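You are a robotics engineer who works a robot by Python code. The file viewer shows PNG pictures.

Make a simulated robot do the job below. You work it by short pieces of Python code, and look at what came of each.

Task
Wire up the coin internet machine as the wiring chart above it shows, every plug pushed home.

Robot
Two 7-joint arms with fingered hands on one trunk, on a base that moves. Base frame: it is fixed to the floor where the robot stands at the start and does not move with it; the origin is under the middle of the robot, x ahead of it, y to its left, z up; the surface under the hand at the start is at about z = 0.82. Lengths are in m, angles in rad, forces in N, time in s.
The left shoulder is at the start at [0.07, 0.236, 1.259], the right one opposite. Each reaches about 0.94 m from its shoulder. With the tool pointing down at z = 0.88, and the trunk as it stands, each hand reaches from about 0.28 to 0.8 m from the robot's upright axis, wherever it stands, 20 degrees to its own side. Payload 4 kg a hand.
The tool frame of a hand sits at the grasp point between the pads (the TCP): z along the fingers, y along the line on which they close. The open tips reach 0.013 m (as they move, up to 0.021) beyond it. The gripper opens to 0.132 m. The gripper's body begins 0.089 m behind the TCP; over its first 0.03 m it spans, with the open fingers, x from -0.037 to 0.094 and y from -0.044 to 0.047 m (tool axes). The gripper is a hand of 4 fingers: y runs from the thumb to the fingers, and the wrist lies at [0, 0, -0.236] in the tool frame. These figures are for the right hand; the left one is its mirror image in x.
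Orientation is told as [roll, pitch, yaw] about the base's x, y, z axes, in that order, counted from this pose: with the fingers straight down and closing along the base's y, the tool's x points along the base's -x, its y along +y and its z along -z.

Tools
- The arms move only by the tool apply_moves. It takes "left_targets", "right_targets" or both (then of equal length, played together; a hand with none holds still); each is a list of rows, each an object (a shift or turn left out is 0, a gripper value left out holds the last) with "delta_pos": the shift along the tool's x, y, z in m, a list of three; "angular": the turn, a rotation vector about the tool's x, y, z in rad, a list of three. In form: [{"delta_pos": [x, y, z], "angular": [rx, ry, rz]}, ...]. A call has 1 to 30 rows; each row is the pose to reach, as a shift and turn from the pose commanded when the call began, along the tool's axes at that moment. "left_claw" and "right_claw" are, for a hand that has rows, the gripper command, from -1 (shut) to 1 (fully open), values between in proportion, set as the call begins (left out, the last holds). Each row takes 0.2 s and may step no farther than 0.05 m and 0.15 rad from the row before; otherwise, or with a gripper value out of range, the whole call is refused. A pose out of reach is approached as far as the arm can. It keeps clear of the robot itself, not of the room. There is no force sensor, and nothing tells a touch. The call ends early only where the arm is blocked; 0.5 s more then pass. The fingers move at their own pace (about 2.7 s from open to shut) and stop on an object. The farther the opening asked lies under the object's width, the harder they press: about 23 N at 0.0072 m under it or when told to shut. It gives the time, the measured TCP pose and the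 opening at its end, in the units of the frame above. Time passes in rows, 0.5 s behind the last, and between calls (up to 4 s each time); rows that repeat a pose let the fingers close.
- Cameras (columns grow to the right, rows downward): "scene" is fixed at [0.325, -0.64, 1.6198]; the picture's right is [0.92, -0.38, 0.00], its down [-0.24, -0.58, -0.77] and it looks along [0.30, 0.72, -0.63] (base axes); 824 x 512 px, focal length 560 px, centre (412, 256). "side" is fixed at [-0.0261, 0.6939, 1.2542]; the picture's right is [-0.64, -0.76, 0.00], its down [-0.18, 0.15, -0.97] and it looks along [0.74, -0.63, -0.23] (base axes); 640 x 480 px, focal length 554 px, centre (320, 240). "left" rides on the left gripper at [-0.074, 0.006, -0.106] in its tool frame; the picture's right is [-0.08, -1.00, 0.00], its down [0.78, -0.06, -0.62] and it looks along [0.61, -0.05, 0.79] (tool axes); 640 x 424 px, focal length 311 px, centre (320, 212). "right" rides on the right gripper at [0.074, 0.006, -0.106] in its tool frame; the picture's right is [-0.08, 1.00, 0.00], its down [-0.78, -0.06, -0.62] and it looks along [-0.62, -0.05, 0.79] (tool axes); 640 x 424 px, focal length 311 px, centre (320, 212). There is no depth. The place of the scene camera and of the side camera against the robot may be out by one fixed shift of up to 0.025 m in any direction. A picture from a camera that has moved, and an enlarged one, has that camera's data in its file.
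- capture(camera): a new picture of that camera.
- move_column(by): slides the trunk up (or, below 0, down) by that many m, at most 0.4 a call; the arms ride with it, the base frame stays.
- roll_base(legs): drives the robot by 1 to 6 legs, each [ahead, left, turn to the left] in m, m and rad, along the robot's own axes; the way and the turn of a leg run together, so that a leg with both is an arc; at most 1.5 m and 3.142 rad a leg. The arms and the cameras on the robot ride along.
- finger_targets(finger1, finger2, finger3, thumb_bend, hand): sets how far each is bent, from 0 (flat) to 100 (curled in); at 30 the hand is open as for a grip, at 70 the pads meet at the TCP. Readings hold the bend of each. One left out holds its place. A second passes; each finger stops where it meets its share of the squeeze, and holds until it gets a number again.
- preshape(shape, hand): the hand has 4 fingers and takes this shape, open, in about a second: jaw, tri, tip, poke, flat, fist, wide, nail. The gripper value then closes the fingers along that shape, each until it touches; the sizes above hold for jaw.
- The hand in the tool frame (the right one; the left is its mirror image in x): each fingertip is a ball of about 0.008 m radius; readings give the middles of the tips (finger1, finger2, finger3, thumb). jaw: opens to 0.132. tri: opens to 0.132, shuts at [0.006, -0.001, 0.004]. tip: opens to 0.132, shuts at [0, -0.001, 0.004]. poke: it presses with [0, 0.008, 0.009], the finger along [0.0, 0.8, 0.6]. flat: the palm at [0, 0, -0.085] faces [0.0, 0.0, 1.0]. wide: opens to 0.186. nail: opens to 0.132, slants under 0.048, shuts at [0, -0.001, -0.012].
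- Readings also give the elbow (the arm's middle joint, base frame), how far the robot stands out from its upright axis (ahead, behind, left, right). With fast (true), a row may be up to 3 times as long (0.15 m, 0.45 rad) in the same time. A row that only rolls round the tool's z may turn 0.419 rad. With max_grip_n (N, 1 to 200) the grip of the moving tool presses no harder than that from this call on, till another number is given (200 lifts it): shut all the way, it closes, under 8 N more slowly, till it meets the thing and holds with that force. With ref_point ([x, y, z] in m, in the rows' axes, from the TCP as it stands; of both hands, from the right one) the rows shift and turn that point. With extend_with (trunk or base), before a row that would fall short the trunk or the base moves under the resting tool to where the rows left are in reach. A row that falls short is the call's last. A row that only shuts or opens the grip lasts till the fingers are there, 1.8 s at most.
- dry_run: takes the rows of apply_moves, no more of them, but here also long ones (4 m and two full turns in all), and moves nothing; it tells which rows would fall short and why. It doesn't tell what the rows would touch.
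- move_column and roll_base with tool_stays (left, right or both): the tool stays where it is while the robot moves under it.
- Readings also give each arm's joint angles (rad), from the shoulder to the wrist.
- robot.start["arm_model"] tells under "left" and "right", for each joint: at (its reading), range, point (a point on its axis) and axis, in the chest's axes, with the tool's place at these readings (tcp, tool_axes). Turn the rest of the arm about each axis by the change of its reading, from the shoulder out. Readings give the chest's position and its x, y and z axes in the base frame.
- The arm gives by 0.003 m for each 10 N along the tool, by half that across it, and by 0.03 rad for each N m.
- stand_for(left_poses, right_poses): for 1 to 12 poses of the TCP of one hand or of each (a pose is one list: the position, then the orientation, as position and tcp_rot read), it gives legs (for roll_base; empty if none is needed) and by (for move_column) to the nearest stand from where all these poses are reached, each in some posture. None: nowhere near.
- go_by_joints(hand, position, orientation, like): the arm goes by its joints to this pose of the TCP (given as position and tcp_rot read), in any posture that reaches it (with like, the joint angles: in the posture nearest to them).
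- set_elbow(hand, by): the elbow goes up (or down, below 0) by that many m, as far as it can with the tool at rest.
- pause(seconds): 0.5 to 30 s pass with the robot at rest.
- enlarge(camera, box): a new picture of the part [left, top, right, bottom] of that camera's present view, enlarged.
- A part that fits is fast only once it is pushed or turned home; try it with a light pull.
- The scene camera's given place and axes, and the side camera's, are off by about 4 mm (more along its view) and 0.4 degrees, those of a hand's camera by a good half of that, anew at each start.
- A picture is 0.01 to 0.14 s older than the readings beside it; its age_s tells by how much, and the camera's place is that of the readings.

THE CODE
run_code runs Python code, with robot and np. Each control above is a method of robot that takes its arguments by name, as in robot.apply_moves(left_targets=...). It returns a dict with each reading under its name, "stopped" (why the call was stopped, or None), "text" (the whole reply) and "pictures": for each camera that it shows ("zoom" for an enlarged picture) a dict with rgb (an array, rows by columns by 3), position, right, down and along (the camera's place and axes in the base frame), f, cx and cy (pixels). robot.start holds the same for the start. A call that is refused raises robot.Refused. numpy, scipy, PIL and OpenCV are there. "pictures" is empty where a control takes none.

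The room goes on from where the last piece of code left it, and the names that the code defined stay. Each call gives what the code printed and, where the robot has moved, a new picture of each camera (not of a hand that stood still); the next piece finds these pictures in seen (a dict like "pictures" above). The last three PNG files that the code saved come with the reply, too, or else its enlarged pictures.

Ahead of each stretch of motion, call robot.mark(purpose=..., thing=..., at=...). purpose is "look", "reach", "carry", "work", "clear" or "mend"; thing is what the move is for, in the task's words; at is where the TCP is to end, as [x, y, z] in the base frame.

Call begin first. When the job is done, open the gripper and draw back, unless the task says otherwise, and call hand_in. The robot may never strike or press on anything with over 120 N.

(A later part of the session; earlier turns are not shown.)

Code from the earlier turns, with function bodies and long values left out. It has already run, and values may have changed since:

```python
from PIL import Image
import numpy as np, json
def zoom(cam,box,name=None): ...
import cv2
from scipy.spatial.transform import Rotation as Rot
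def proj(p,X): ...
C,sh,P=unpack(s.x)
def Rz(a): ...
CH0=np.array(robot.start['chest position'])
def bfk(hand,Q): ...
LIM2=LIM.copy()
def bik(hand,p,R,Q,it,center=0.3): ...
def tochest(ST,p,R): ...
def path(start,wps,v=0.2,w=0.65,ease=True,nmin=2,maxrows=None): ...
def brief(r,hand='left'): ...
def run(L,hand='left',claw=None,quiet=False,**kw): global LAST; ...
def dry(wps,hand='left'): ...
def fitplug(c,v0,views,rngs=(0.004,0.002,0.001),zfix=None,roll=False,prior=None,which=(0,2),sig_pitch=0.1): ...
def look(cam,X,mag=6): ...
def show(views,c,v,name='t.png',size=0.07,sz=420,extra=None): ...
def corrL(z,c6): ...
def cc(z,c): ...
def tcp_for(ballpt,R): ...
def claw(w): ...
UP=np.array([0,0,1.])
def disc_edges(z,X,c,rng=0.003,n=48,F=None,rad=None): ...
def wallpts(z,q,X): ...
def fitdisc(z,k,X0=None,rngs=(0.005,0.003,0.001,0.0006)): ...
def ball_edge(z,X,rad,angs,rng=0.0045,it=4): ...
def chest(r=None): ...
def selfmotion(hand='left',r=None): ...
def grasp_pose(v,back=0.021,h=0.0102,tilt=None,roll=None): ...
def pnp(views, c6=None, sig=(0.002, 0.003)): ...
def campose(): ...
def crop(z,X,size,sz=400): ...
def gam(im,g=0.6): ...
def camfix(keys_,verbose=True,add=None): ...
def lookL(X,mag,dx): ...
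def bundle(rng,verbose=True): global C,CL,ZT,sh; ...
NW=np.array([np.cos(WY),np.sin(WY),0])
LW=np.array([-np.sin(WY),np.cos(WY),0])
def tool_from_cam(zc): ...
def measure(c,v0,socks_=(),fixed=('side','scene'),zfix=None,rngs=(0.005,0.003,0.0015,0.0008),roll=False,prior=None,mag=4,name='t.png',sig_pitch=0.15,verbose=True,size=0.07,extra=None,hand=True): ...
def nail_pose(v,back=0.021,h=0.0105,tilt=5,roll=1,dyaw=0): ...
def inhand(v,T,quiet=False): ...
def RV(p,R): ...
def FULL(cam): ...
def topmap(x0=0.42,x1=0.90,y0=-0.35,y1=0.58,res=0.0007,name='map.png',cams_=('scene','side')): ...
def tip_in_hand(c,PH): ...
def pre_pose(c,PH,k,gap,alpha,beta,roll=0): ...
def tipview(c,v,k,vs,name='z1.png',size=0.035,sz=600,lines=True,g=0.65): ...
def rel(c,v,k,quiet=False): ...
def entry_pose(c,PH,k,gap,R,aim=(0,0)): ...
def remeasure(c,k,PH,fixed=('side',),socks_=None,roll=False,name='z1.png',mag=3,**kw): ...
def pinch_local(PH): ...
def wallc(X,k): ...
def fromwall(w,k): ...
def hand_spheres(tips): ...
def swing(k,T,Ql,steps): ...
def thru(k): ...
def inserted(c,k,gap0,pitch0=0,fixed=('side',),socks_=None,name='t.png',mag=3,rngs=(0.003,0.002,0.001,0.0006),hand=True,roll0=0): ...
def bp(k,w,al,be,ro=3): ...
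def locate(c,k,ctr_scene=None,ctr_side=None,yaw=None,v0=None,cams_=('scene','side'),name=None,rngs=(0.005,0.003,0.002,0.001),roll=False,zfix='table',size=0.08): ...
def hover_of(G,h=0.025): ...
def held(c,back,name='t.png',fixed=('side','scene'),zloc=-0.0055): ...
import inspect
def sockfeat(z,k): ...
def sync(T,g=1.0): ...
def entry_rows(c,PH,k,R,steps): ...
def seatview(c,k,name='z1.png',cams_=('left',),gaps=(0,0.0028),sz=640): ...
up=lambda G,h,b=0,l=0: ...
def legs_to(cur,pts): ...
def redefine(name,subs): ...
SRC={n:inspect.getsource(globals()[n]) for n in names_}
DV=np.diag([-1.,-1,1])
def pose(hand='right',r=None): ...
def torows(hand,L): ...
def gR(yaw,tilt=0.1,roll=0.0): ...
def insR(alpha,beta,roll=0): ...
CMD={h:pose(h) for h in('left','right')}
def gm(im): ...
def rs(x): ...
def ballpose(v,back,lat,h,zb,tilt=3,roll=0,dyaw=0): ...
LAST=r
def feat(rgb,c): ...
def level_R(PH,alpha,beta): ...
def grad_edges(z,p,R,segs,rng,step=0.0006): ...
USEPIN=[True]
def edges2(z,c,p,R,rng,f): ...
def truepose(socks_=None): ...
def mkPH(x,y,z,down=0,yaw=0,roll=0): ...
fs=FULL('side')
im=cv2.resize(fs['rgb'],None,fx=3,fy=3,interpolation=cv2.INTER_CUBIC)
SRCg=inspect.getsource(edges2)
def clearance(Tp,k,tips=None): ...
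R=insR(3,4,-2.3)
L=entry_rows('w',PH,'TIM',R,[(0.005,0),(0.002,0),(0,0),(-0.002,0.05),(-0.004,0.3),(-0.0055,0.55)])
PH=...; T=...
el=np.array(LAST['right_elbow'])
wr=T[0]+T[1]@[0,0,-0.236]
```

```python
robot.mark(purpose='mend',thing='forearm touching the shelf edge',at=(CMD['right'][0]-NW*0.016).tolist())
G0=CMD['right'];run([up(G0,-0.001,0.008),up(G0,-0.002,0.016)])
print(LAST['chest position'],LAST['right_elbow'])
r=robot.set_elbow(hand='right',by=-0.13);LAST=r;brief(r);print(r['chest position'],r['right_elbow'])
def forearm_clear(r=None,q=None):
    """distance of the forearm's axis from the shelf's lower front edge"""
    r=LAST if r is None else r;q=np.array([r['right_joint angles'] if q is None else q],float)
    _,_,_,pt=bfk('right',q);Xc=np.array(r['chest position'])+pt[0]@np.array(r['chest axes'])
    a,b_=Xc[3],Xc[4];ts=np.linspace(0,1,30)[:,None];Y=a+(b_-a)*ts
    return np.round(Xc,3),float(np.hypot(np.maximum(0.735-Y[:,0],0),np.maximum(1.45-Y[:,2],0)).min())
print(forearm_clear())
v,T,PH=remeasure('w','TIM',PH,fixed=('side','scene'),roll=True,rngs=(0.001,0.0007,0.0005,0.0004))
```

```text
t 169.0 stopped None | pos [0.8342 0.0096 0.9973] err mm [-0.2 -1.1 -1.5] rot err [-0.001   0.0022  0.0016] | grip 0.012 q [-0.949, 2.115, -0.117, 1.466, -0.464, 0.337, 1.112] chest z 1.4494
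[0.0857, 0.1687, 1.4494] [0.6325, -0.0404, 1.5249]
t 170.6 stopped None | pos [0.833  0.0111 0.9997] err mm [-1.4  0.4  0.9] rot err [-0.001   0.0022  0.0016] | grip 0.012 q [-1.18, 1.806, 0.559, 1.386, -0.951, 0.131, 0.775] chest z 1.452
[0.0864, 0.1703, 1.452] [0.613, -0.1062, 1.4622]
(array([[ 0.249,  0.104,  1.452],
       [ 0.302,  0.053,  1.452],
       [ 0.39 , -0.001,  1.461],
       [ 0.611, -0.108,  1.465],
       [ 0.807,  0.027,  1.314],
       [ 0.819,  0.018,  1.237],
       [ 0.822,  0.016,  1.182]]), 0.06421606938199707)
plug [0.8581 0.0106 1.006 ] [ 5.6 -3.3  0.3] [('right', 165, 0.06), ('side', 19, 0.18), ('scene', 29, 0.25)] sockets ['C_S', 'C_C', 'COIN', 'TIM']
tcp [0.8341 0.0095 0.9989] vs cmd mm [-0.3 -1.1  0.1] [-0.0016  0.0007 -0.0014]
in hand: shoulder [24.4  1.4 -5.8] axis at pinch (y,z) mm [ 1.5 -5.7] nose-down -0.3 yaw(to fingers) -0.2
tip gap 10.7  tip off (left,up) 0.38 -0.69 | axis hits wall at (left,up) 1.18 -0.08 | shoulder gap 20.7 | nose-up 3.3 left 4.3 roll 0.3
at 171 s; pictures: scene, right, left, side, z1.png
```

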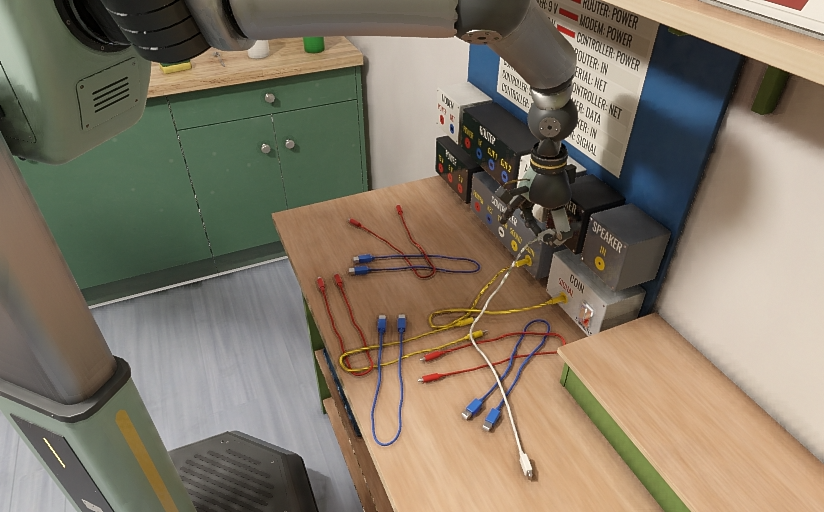

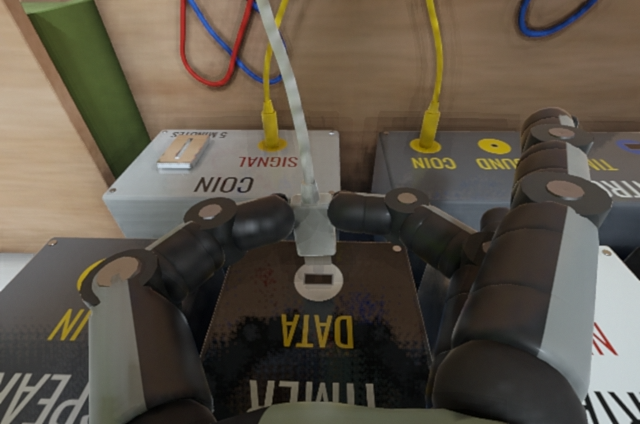

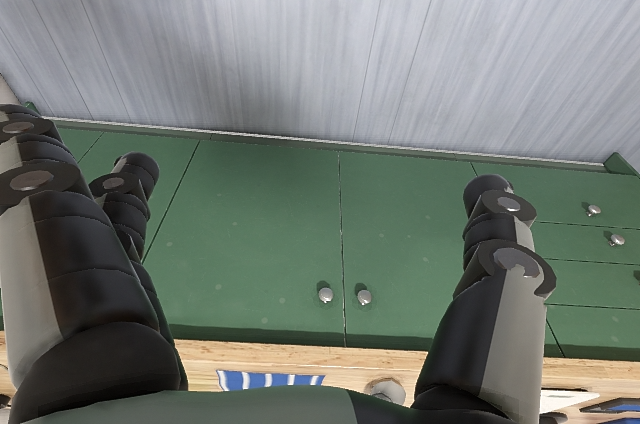

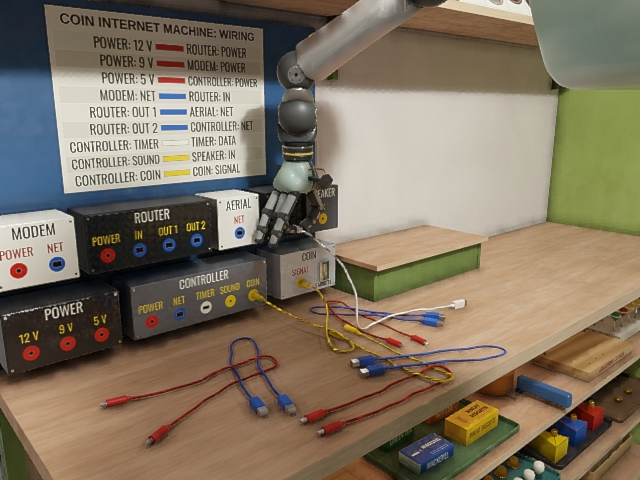

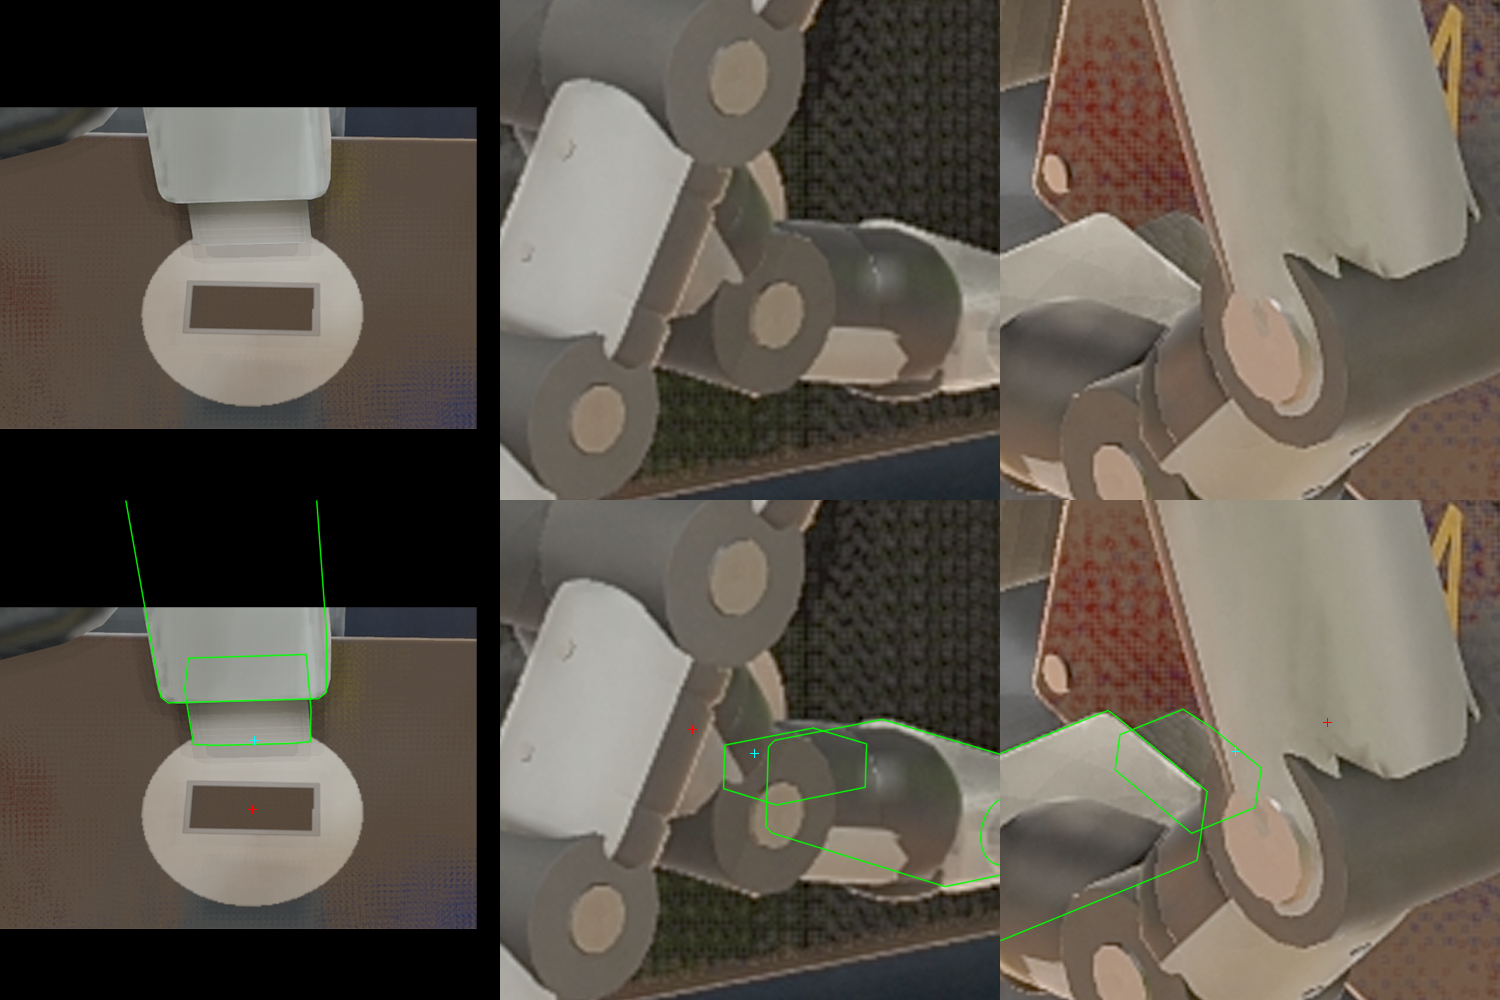

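```python
rc=dict(LAST);rc['chest position']=[0.0797,0.1669,1.4498]
print('at contact',forearm_clear(rc,[-0.991,2.128,-0.098,1.403,-0.454,0.387,1.108])[1])
def allpost(st,p,Rv,n=300):
    Q=np.random.uniform(LIM2[:,0],LIM2[:,1],(n,7));S_=np.tile(st,(n,1))
    Q,m=bik('right',*tochest(S_,p,Rv@DV),Q,40,center=0.0);Q=Q[m>-0.001];m=m[m>-0.001]
    if len(Q)==0: return Q,m,m,m
    pt=bfk('right',Q)[3];Xc=np.array([st[0],st[1],CH0[2]+st[3]])+pt@Rz(st[2]).T
    ts=np.linspace(0,1,30)[None,:,None];Y=Xc[:,3:4]+(Xc[:,4:5]-Xc[:,3:4])*ts
    return Q,m,np.hypot(np.maximum(0.735-Y[...,0],0),np.maximum(1.45-Y[...,2],0)).min(1),Xc[:,3]
for tz in(0.19,0.13,0.10,0.07):
    for st,k in(((0.086,0.169,0.8),'TIM'),((0.086,0.169,0.8),'SPK'),((0.086,0.169,0.8),'RT_O2'),((0.086,0.33,0.85),'AER'),((0.086,0.33,0.85),'MOD_P')):
        Q,m,cl,el=allpost(np.r_[st,tz],P[k]-NW*0.027-UP*0.006,insR(3,4))
        i=m.argmax();print(tz,k,len(Q),'clear min %.3f max %.3f | best margin %.2f clear %.3f'%(cl.min(),cl.max(),m[i],cl[i]),np.round(Q[i],2))
```

```text
at contact 0.04062029534014364
0.19 TIM 160 clear min 0.029 max 0.249 | best margin 0.39 clear 0.075 [ 1.53  1.37 -2.01  1.25 -1.08  0.1   0.62]
0.19 SPK 160 clear min 0.036 max 0.240 | best margin 0.42 clear 0.081 [ 1.57  1.5  -2.09  1.14 -1.05  0.19  0.4 ]
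0.19 RT_O2 120 clear min 0.045 max 0.241 | best margin 0.42 clear 0.060 [ 1.6   0.93 -2.14  1.16 -1.04  0.18  1.  ]
0.19 AER 184 clear min 0.029 max 0.249 | best margin 0.45 clear 0.053 [-0.7   1.81 -0.13  1.34 -0.73  0.32  0.76]
0.19 MOD_P 154 clear min 0.064 max 0.229 | best margin 0.41 clear 0.075 [ 1.54  0.64 -2.14  0.88 -1.06  0.29  1.1 ]
0.13 TIM 146 clear min 0.042 max 0.250 | best margin 0.47 clear 0.067 [1.79 0.39 2.08 1.38 0.99 0.26 2.03]
0.13 SPK 147 clear min 0.048 max 0.250 | best margin 0.62 clear 0.075 [-0.41  1.85 -0.33  1.31 -0.84  0.4   0.63]
0.13 RT_O2 99 clear min 0.050 max 0.247 | best margin 0.37 clear 0.086 [1.76 0.07 2.17 1.29 0.98 0.31 2.44]
0.13 AER 151 clear min 0.042 max 0.250 | best margin 0.67 clear 0.066 [-0.36  1.89 -0.41  1.42 -0.79  0.37  0.77]
0.13 MOD_P 124 clear min 0.073 max 0.248 | best margin 0.35 clear 0.084 [ 1.7   0.68 -2.21  1.   -1.11  0.33  1.14]
0.1 TIM 106 clear min 0.051 max 0.126 | best margin 0.54 clear 0.069 [-0.61  2.02 -0.1   1.46 -0.81  0.4   0.9 ]
0.1 SPK 151 clear min 0.056 max 0.128 | best margin 0.62 clear 0.078 [-0.34  1.95 -0.45  1.36 -0.78  0.47  0.69]
0.1 RT_O2 87 clear min 0.058 max 0.128 | best margin 0.36 clear 0.089 [1.84 0.06 2.18 1.33 0.97 0.37 2.4 ]
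0.1 AER 135 clear min 0.050 max 0.127 | best margin 0.60 clear 0.077 [-0.23  1.92 -0.46  1.44 -0.87  0.38  0.75]
0.1 MOD_P 78 clear min 0.080 max 0.249 | best margin 0.27 clear 0.089 [ 1.79  0.68 -2.3   1.05 -1.11  0.39  1.17]
0.07 TIM 106 clear min 0.060 max 0.127 | best margin 0.54 clear 0.082 [-0.51  2.01 -0.1   1.46 -0.92  0.4   0.85]
0.07 SPK 109 clear min 0.065 max 0.129 | best margin 0.60 clear 0.088 [-0.24  1.97 -0.48  1.37 -0.86  0.48  0.66]
0.07 RT_O2 95 clear min 0.066 max 0.129 | best margin 0.35 clear 0.096 [1.9  0.05 2.16 1.36 0.99 0.41 2.4 ]
0.07 AER 99 clear min 0.059 max 0.128 | best margin 0.55 clear 0.070 [2.03 0.54 2.   1.46 0.92 0.41 1.82]
0.07 MOD_P 75 clear min 0.085 max 0.250 | best margin 0.30 clear 0.107 [1.86 0.01 2.26 1.13 0.98 0.53 2.68]
at 171 s; pictures: none, as the robot has not moved
```

```python
r=robot.move_column(by=-0.09,tool_stays='right');LAST=r;print(r['stopped'],r['right_joint angles'],r['chest position'],forearm_clear()[1])
Told=CMD['right'];CMD={h:pose(h) for h in('left','right')}
v,T,PH=remeasure('w','TIM',PH,fixed=('side','scene'),roll=True,rngs=(0.001,0.0007,0.0005,0.0004))
```

```text
None [-0.88, 1.695, 0.618, 1.449, -1.3, 0.045, 0.686] [0.0851, 0.1687, 1.3605] 0.1088487726668182
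plug [0.8573 0.0109 1.0071] [ 6.1 -4.1  0.7] [('right', 170, 0.07), ('side', 32, 0.24), ('scene', 40, 0.22)] sockets ['C_S', 'C_C', 'COIN', 'TIM']
tcp [0.8339 0.0098 0.9994] vs cmd mm [ 1.2 -1.1 -0.5] [-0.0006 -0.0032 -0.0002]
in hand: shoulder [23.7  1.3 -6.4] axis at pinch (y,z) mm [ 1.6 -6. ] nose-down -1.1 yaw(to fingers) -0.7
tip gap 11.6  tip off (left,up) 0.82 0.54 | axis hits wall at (left,up) 1.80 1.37 | shoulder gap 21.5 | nose-up 4.1 left 4.8 roll 0.7
at 172 s; pictures: scene, left, side, z1.png
```

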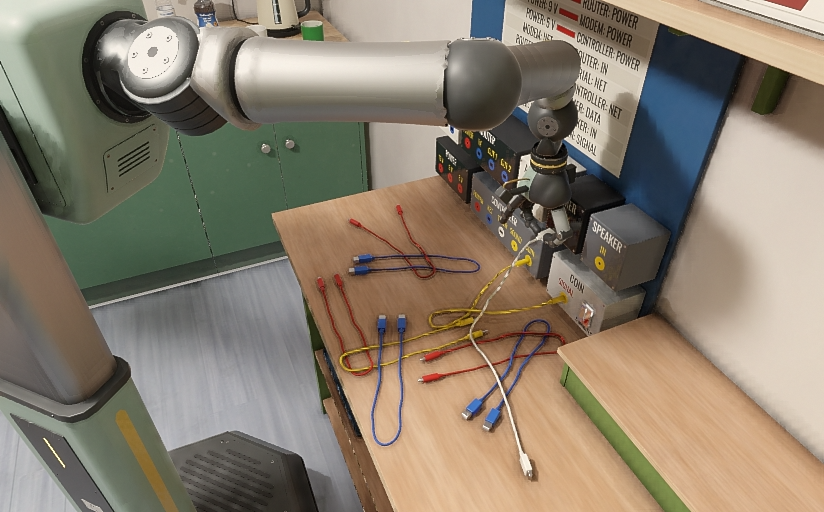

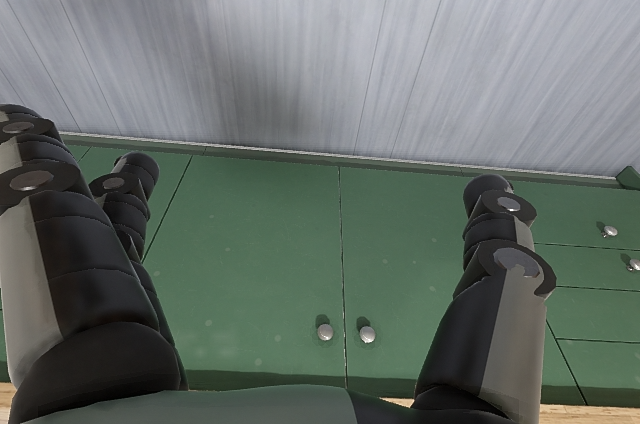

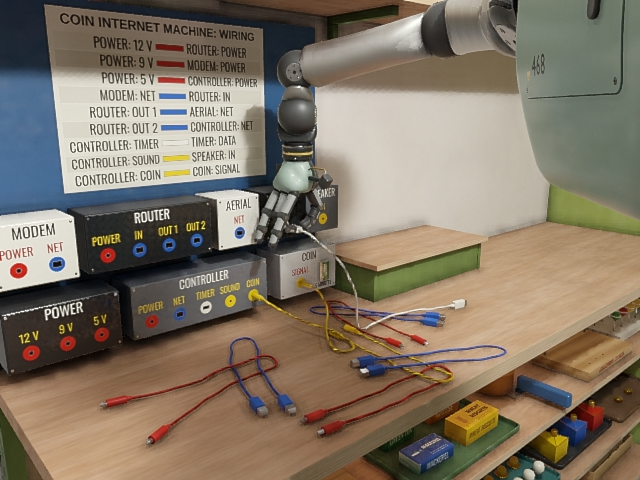

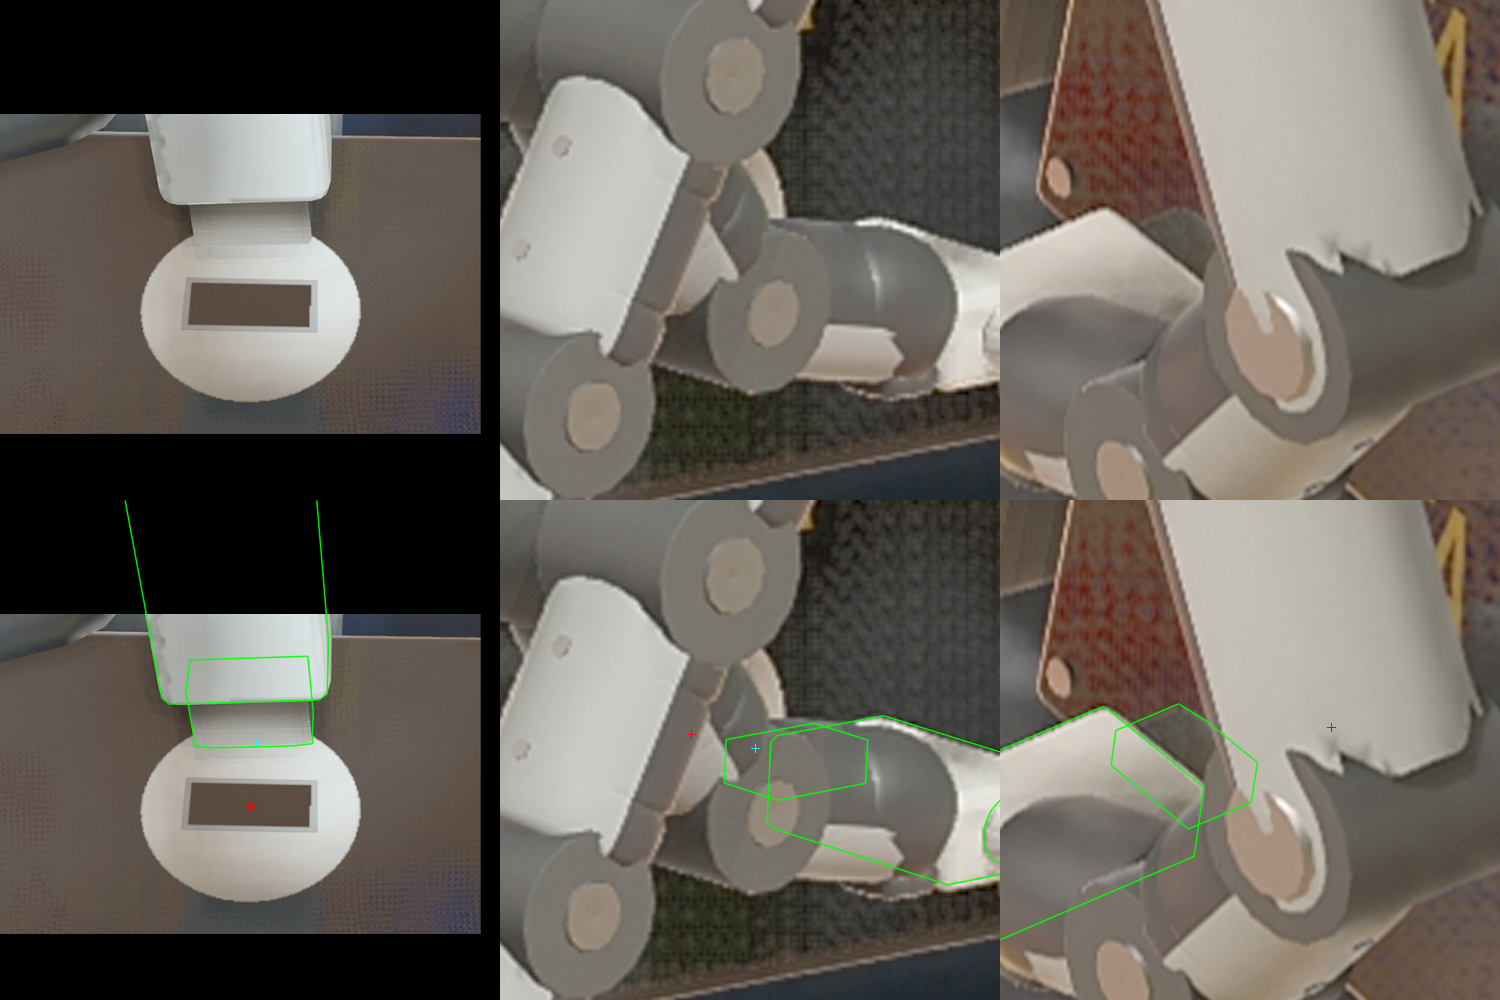

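```python
CMD['right']=T;PH=(np.array([24.1,1.35,-6.1])*1e-3,PH[1])
R=insR(3,4,-2.5)
L=entry_rows('w',PH,'TIM',R,[(0.008,0),(0.004,0),(0.0015,0),(-0.0005,0),(-0.0022,0.05),(-0.004,0.3),(-0.0055,0.55)])
print(dry(L))
robot.mark(purpose='work',thing='white plug into TIMER DATA socket',at=L[-1][0].tolist())
run(L);USEPIN[0]=False
v,T,PH=remeasure('w','TIM',PH,fixed=('side','scene'),roll=True,rngs=(0.0015,0.001,0.0006,0.0004));USEPIN[0]=True
```

```text
every row is in reach
right fingertips at the last pose, as now bent (base frame): [[0.82, 0.096, 0.995], [0.849, 0.025, 1.011], [0.866, 0.097, 0.996], [0.851, -0.005, 1.014]]
t 174.2 stopped None | pos [0.8487 0.0119 1.0015] err mm [-1.9  0.8  0.9] rot err [ 0.0016  0.0015 -0.0015] | grip 0.012 q [-0.808, 1.785, 0.447, 1.393, -1.215, 0.145, 0.698] chest z 1.358
plug [0.8714 0.0111 1.0069] [ 5.1 -2.  -0.4] [('right', 128, 0.13), ('side', 32, 0.18), ('scene', 37, 0.19)] sockets ['C_S', 'C_C', 'COIN', 'TIM', 'SPK']
tcp [0.8489 0.0106 1.0002] vs cmd mm [-1.7 -0.5 -0.4] [ 0.0013  0.0003 -0.0021]
in hand: shoulder [22.7  1.9 -5.4] axis at pinch (y,z) mm [ 1.8 -5.8] nose-down 1.0 yaw(to fingers) 0.1
tip gap -2.5  tip off (left,up) 0.49 -0.02 | axis hits wall at (left,up) 0.32 -0.10 | shoulder gap 7.4 | nose-up 2.0 left 3.8 roll -0.4
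at 174 s; pictures: scene, right, side, z1.png
```

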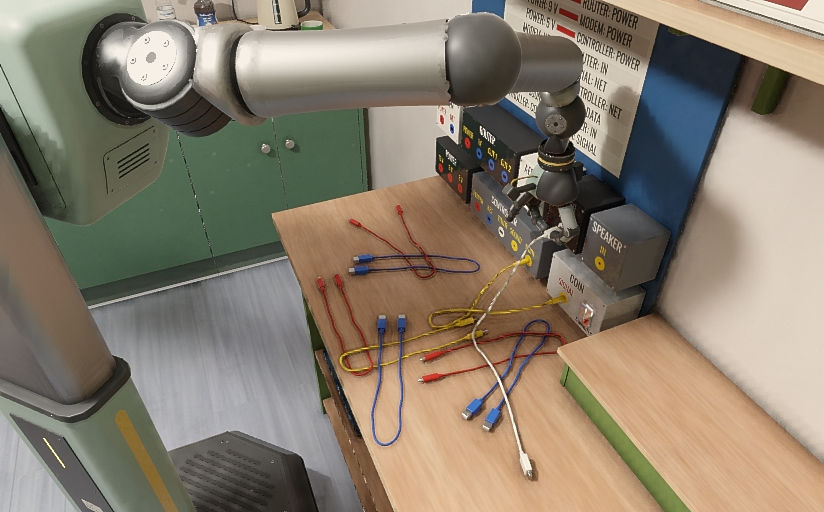

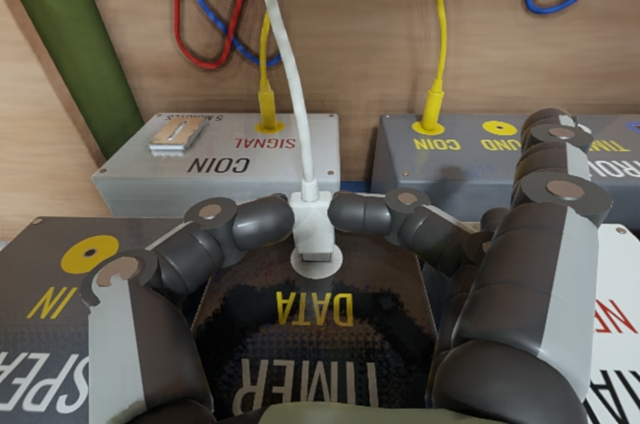

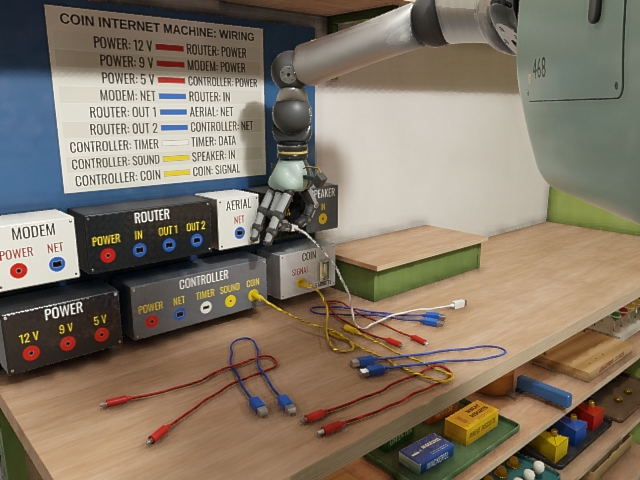

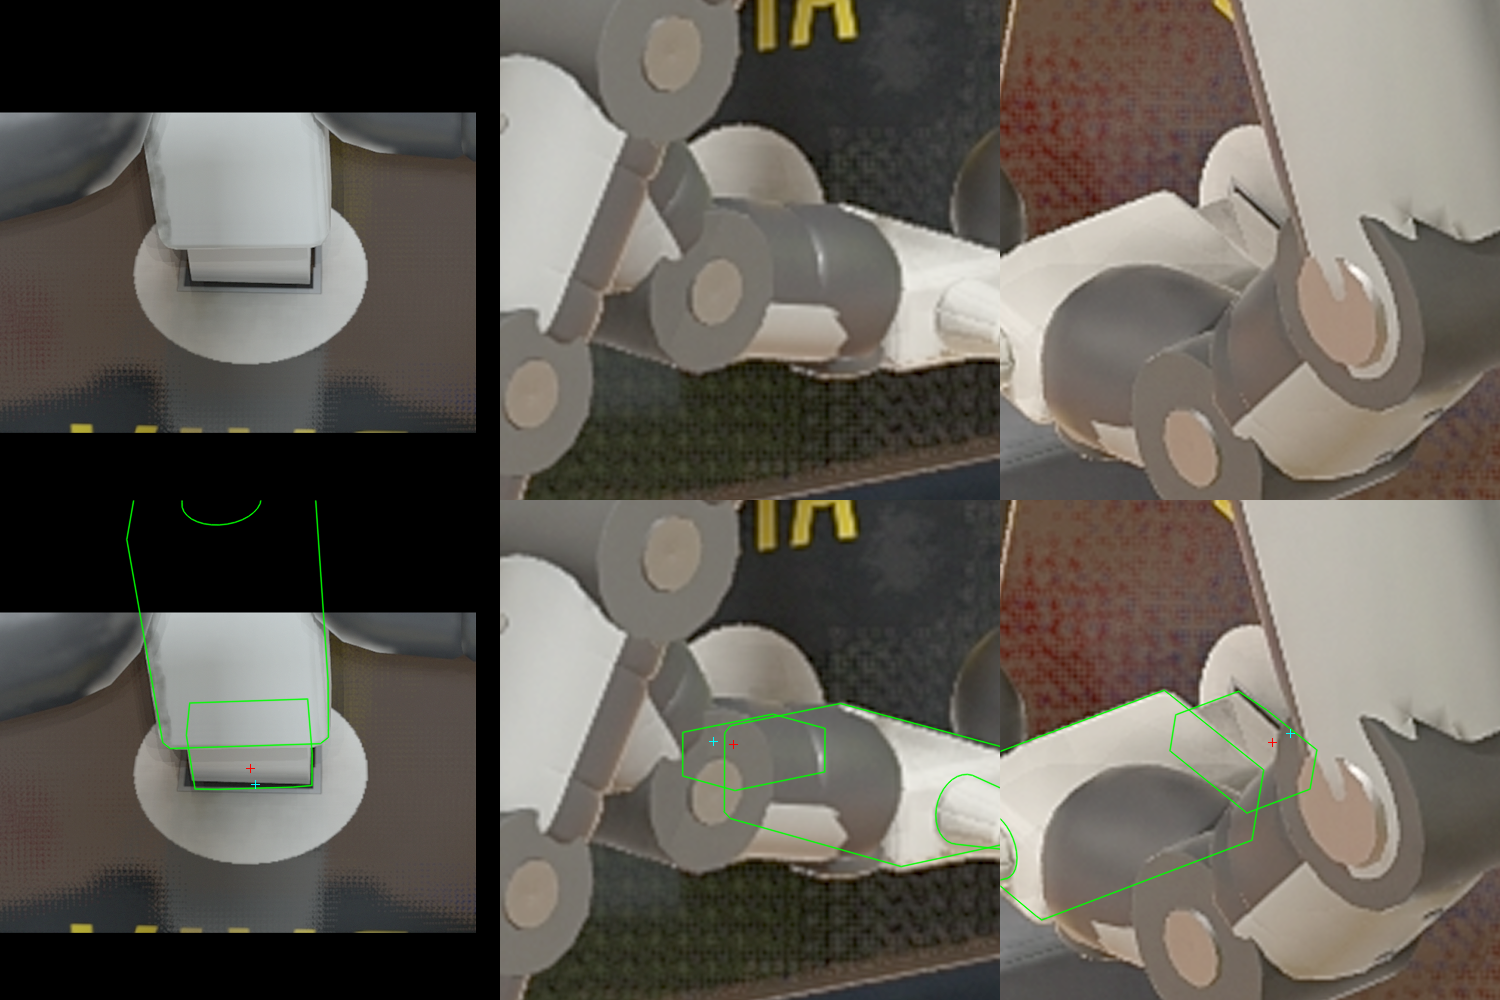

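```python
G0=CMD['right']
run([G0]*2,claw=-1,max_grip_n=14)
print(LAST['right_fingertips'])
Ql=pinch_local(PH);R=insR(4.5,4,-2.3);w0=wallc(G0[0]+G0[1]@Ql,'TIM');print(w0)
L=[(fromwall(w0+np.array([d,l,0]),'TIM')-R@Ql,R) for d,l in((0.001,0.0004),(0.0025,0.0008))]
print([clearance(l,'TIM') for l in L])
run(L);USEPIN[0]=False
v,T,PH=remeasure('w','TIM',PH,fixed=('side','scene'),roll=True,rngs=(0.0015,0.001,0.0006,0.0004));USEPIN[0]=True
```

```text
t 175.1 stopped None | pos [0.8491 0.0118 1.0017] err mm [-1.5  0.7  1.1] rot err [ 0.0016  0.0015 -0.0015] | grip 0.0113 q [-0.808, 1.787, 0.447, 1.391, -1.215, 0.147, 0.698] chest z 1.358
[[0.0236, 0.0822, 0.0017], [0.0, 0.0118, -0.0105], [-0.0227, 0.0794, 0.0029], [0.0, -0.0169, -0.0144]]
[-0.0284 -0.0013 -0.0007]
[(0.0003, 5), (-0.0012, 5)]
t 175.8 stopped None | pos [0.8508 0.0118 1.0002] err mm [-2.4 -0.2 -0.5] rot err [ 0.0017  0.0057 -0.0032] | grip 0.0108 q [-0.787, 1.765, 0.447, 1.408, -1.213, 0.115, 0.698] chest z 1.358
plug [0.8725 0.0112 1.0069] [ 5.2 -0.2 -1.5] [('right', 110, 0.04), ('side', 34, 0.31), ('scene', 32, 0.29)] sockets ['C_T', 'C_S', 'C_C', 'COIN', 'TIM', 'SPK']
tcp [0.8504 0.0108 1.0008] vs cmd mm [-2.9 -1.2  0.1] [ 0.0032  0.0045 -0.0052]
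in hand: shoulder [22.5  1.8 -4.4] axis at pinch (y,z) mm [ 1.9 -6. ] nose-down 4.0 yaw(to fingers) -0.2
tip gap -3.7  tip off (left,up) 0.57 -0.27 | axis hits wall at (left,up) 0.32 -0.29 | shoulder gap 6.3 | nose-up 0.2 left 3.9 roll -1.5
at 176 s; pictures: scene, side, z1.png
```

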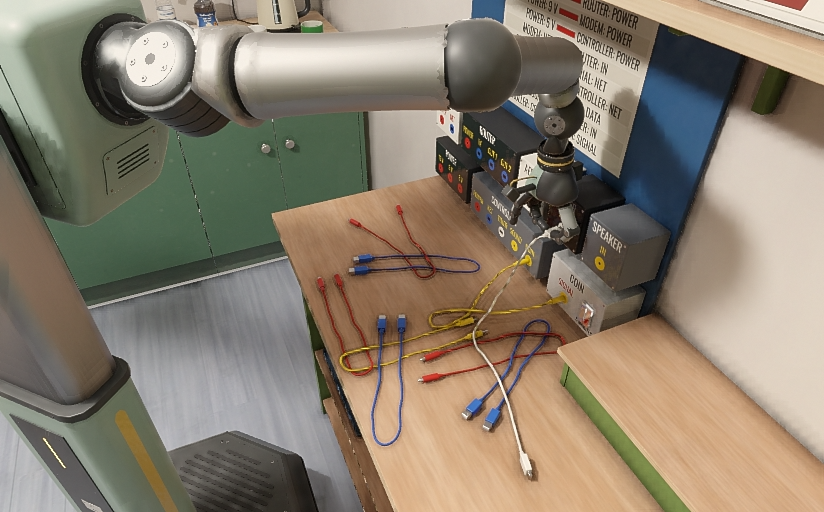

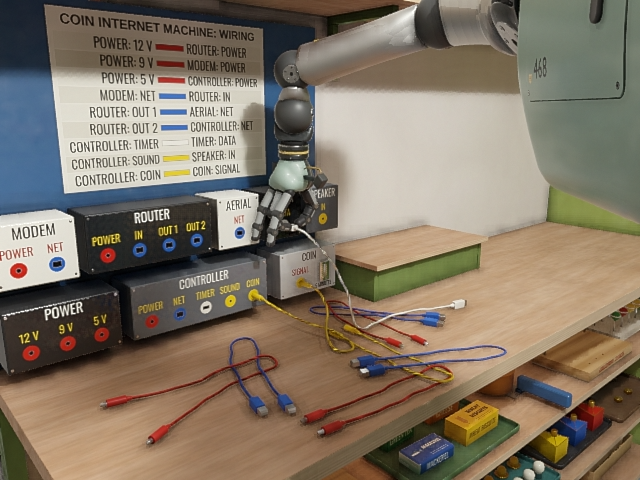

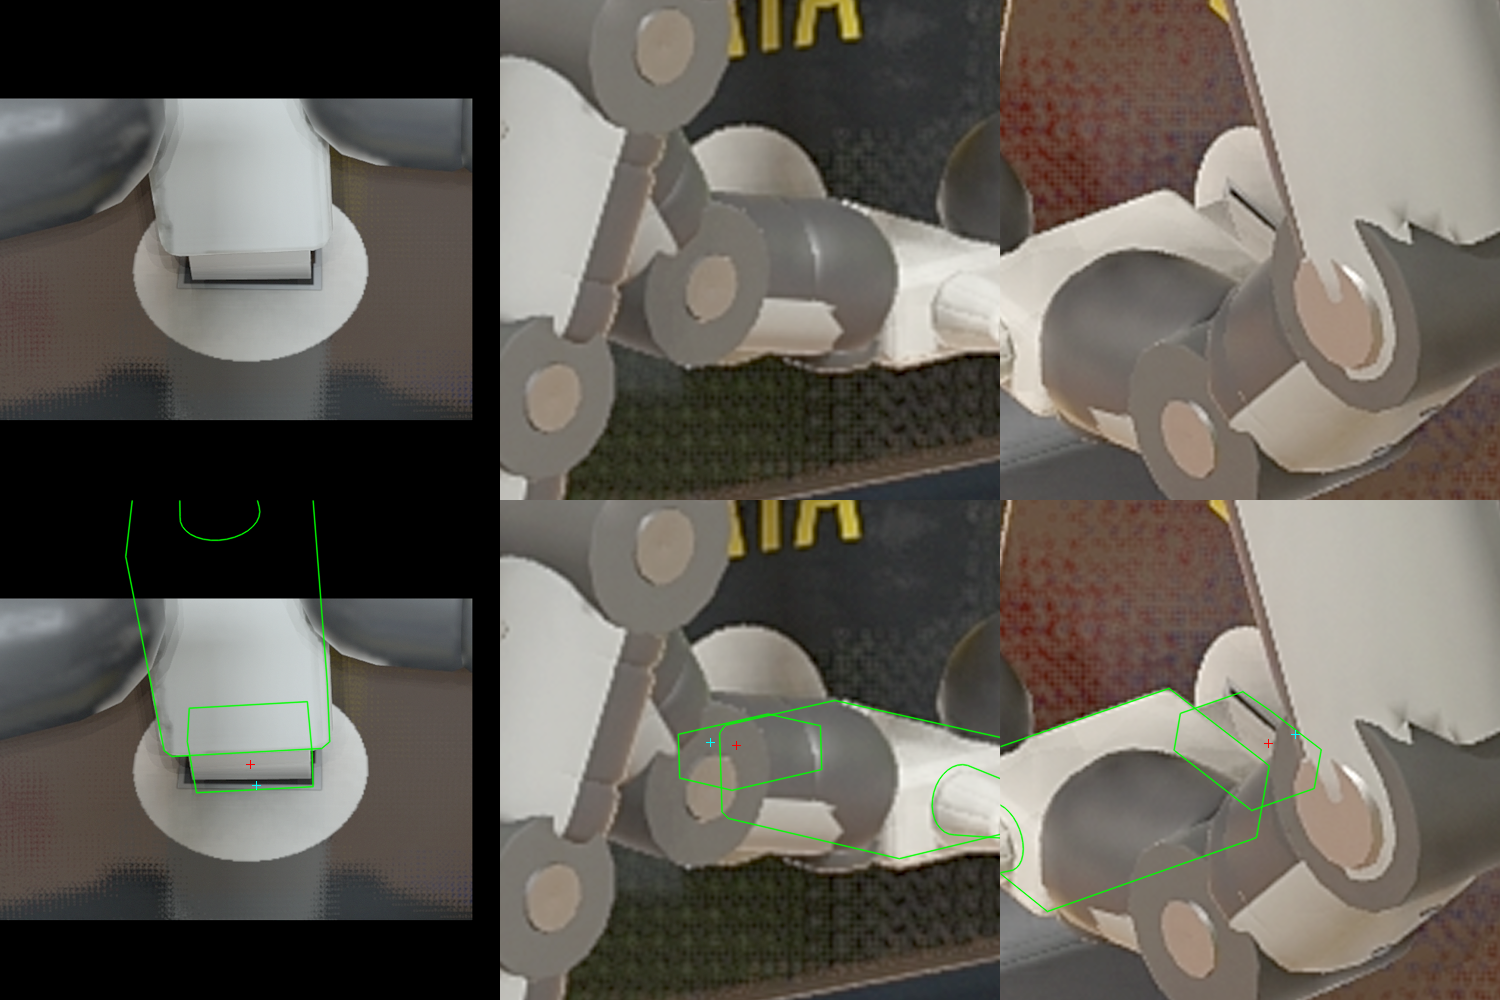

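```python
G0=CMD['right'];Xh=T[1].T@(P['TIM']-T[0]);Xh[0]=Xh[0]   # the hole's mouth in the hand
def about(G,Xl,rotv,shift):
    R=Rot.from_rotvec(rotv).as_matrix()@G[1];return (G[0]+G[1]@Xl-R@Xl+shift,R)
L=[about(G0,Xh,NW*np.radians(r_),NW*d+LW*l+UP*z_) for r_,d,l,z_ in((1.2,-0.001,-0.0009,-0.0001),(2.0,-0.0008,-0.0015,-0.0002),(2.0,0.0005,-0.0014,-0.0002))]
run(L);USEPIN[0]=False
v,T,PH=remeasure('w','TIM',PH,fixed=('side','scene'),roll=True,rngs=(0.0015,0.001,0.0006,0.0004));USEPIN[0]=True
print(clearance(T,'TIM'))
```

```text
t 176.9 stopped None | pos [0.8512 0.0123 1.0003] err mm [-2.5  1.5 -0.2] rot err [-0.0016 -0.0012 -0.0028] | grip 0.0108 q [-0.763, 1.733, 0.449, 1.408, -1.21, 0.112, 0.674] chest z 1.3587
plug [0.8728 0.0111 1.0069] [ 2.5 -3.9 -1.4] [('right', 118, 0.05), ('side', 26, 0.19), ('scene', 42, 0.18)] sockets ['C_T', 'C_S', 'C_C', 'COIN', 'TIM', 'SPK']
tcp [0.851  0.0111 0.9998] vs cmd mm [-2.7  0.3 -0.6] [-0.0024 -0.0012 -0.0009]
in hand: shoulder [22.2  2.1 -5.3] axis at pinch (y,z) mm [ 1.  -5.6] nose-down 0.8 yaw(to fingers) 2.8
tip gap -4.0  tip off (left,up) -0.00 0.36 | axis hits wall at (left,up) -0.09 0.09 | shoulder gap 6.0 | nose-up 3.9 left 1.2 roll -1.4
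(0.0007, 5)
at 177 s; pictures: scene, side, z1.png
```

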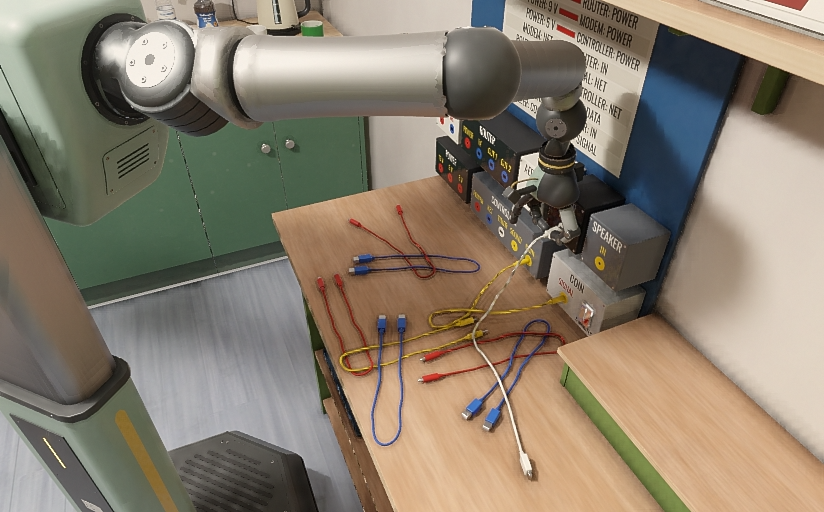

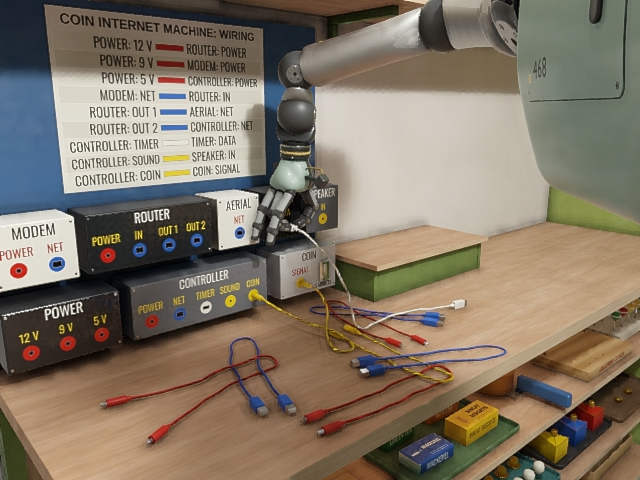

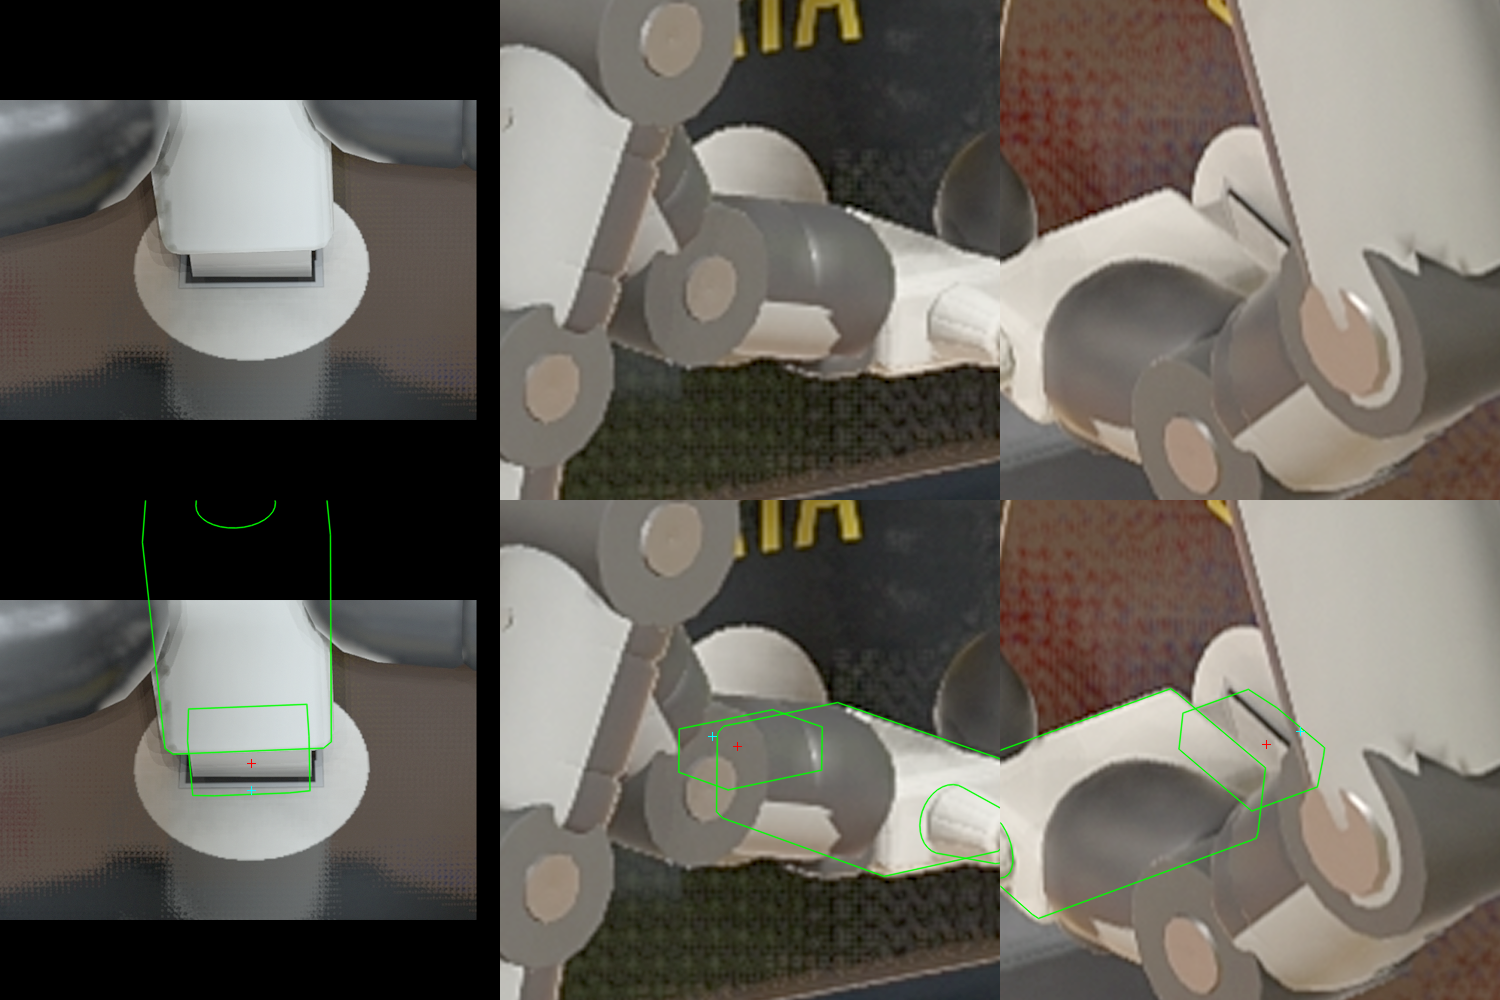

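```python
G0=CMD['right'];Xh=T[1].T@(P['TIM']-T[0])
print(LAST['chest position'])
L=[about(G0,Xh,UP*np.radians(r_),NW*d) for r_,d in((0.4,0.0012),(0.7,0.0025))]
run(L,claw=-1,max_grip_n=18);USEPIN[0]=False;print(LAST['chest position'],LAST['right_fingertips'])
v,T,PH=remeasure('w','TIM',(PH[0],mkPH(0,0,0,2,0.5,0)[1]),fixed=('side','scene'),roll=True,rngs=(0.0015,0.001,0.0006,0.0004));USEPIN[0]=True
print(clearance(T,'TIM'))
Xs=T[0]+T[1]@np.array([0.023,-0.075,-0.01])
Image.fromarray(np.hstack([cv2.resize(gam(look(c_,Xs,6)['rgb'],0.8),(800,560)) for c_ in('side','scene')])).save('a.png')
```

```text
[0.084, 0.1688, 1.3587]
t 177.6 stopped None | pos [0.852  0.0112 1.0011] err mm [-4.2  0.6  0.6] rot err [-0.0028  0.0017 -0.0041] | grip 0.0103 q [-0.768, 1.74, 0.445, 1.401, -1.208, 0.119, 0.663] chest z 1.3587
[0.0837, 0.1687, 1.3587] [[0.0232, 0.0781, 0.0024], [0.0, 0.0118, -0.0105], [-0.0228, 0.0784, 0.005], [0.0004, -0.0159, -0.0132]]
plug [0.8734 0.0109 1.007 ] [ 4.8 -2.2  1.4] [('right', 114, 0.08), ('side', 28, 0.28), ('scene', 39, 0.18)] sockets ['C_T', 'C_S', 'C_C', 'COIN', 'TIM', 'SPK']
tcp [0.8517 0.0104 1.0004] vs cmd mm [-4.5 -0.2 -0. ] [-0.0037  0.0008 -0.0039]
in hand: shoulder [22.1  1.7 -4.8] axis at pinch (y,z) mm [ 1.3 -5.7] nose-down 2.4 yaw(to fingers) 1.0
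tip gap -4.6  tip off (left,up) 0.23 0.10 | axis hits wall at (left,up) -0.05 -0.08 | shoulder gap 5.3 | nose-up 2.2 left 3.5 roll 1.4
(0.0006, 5)
at 178 s; pictures: scene, side, z1.png, a.png
```

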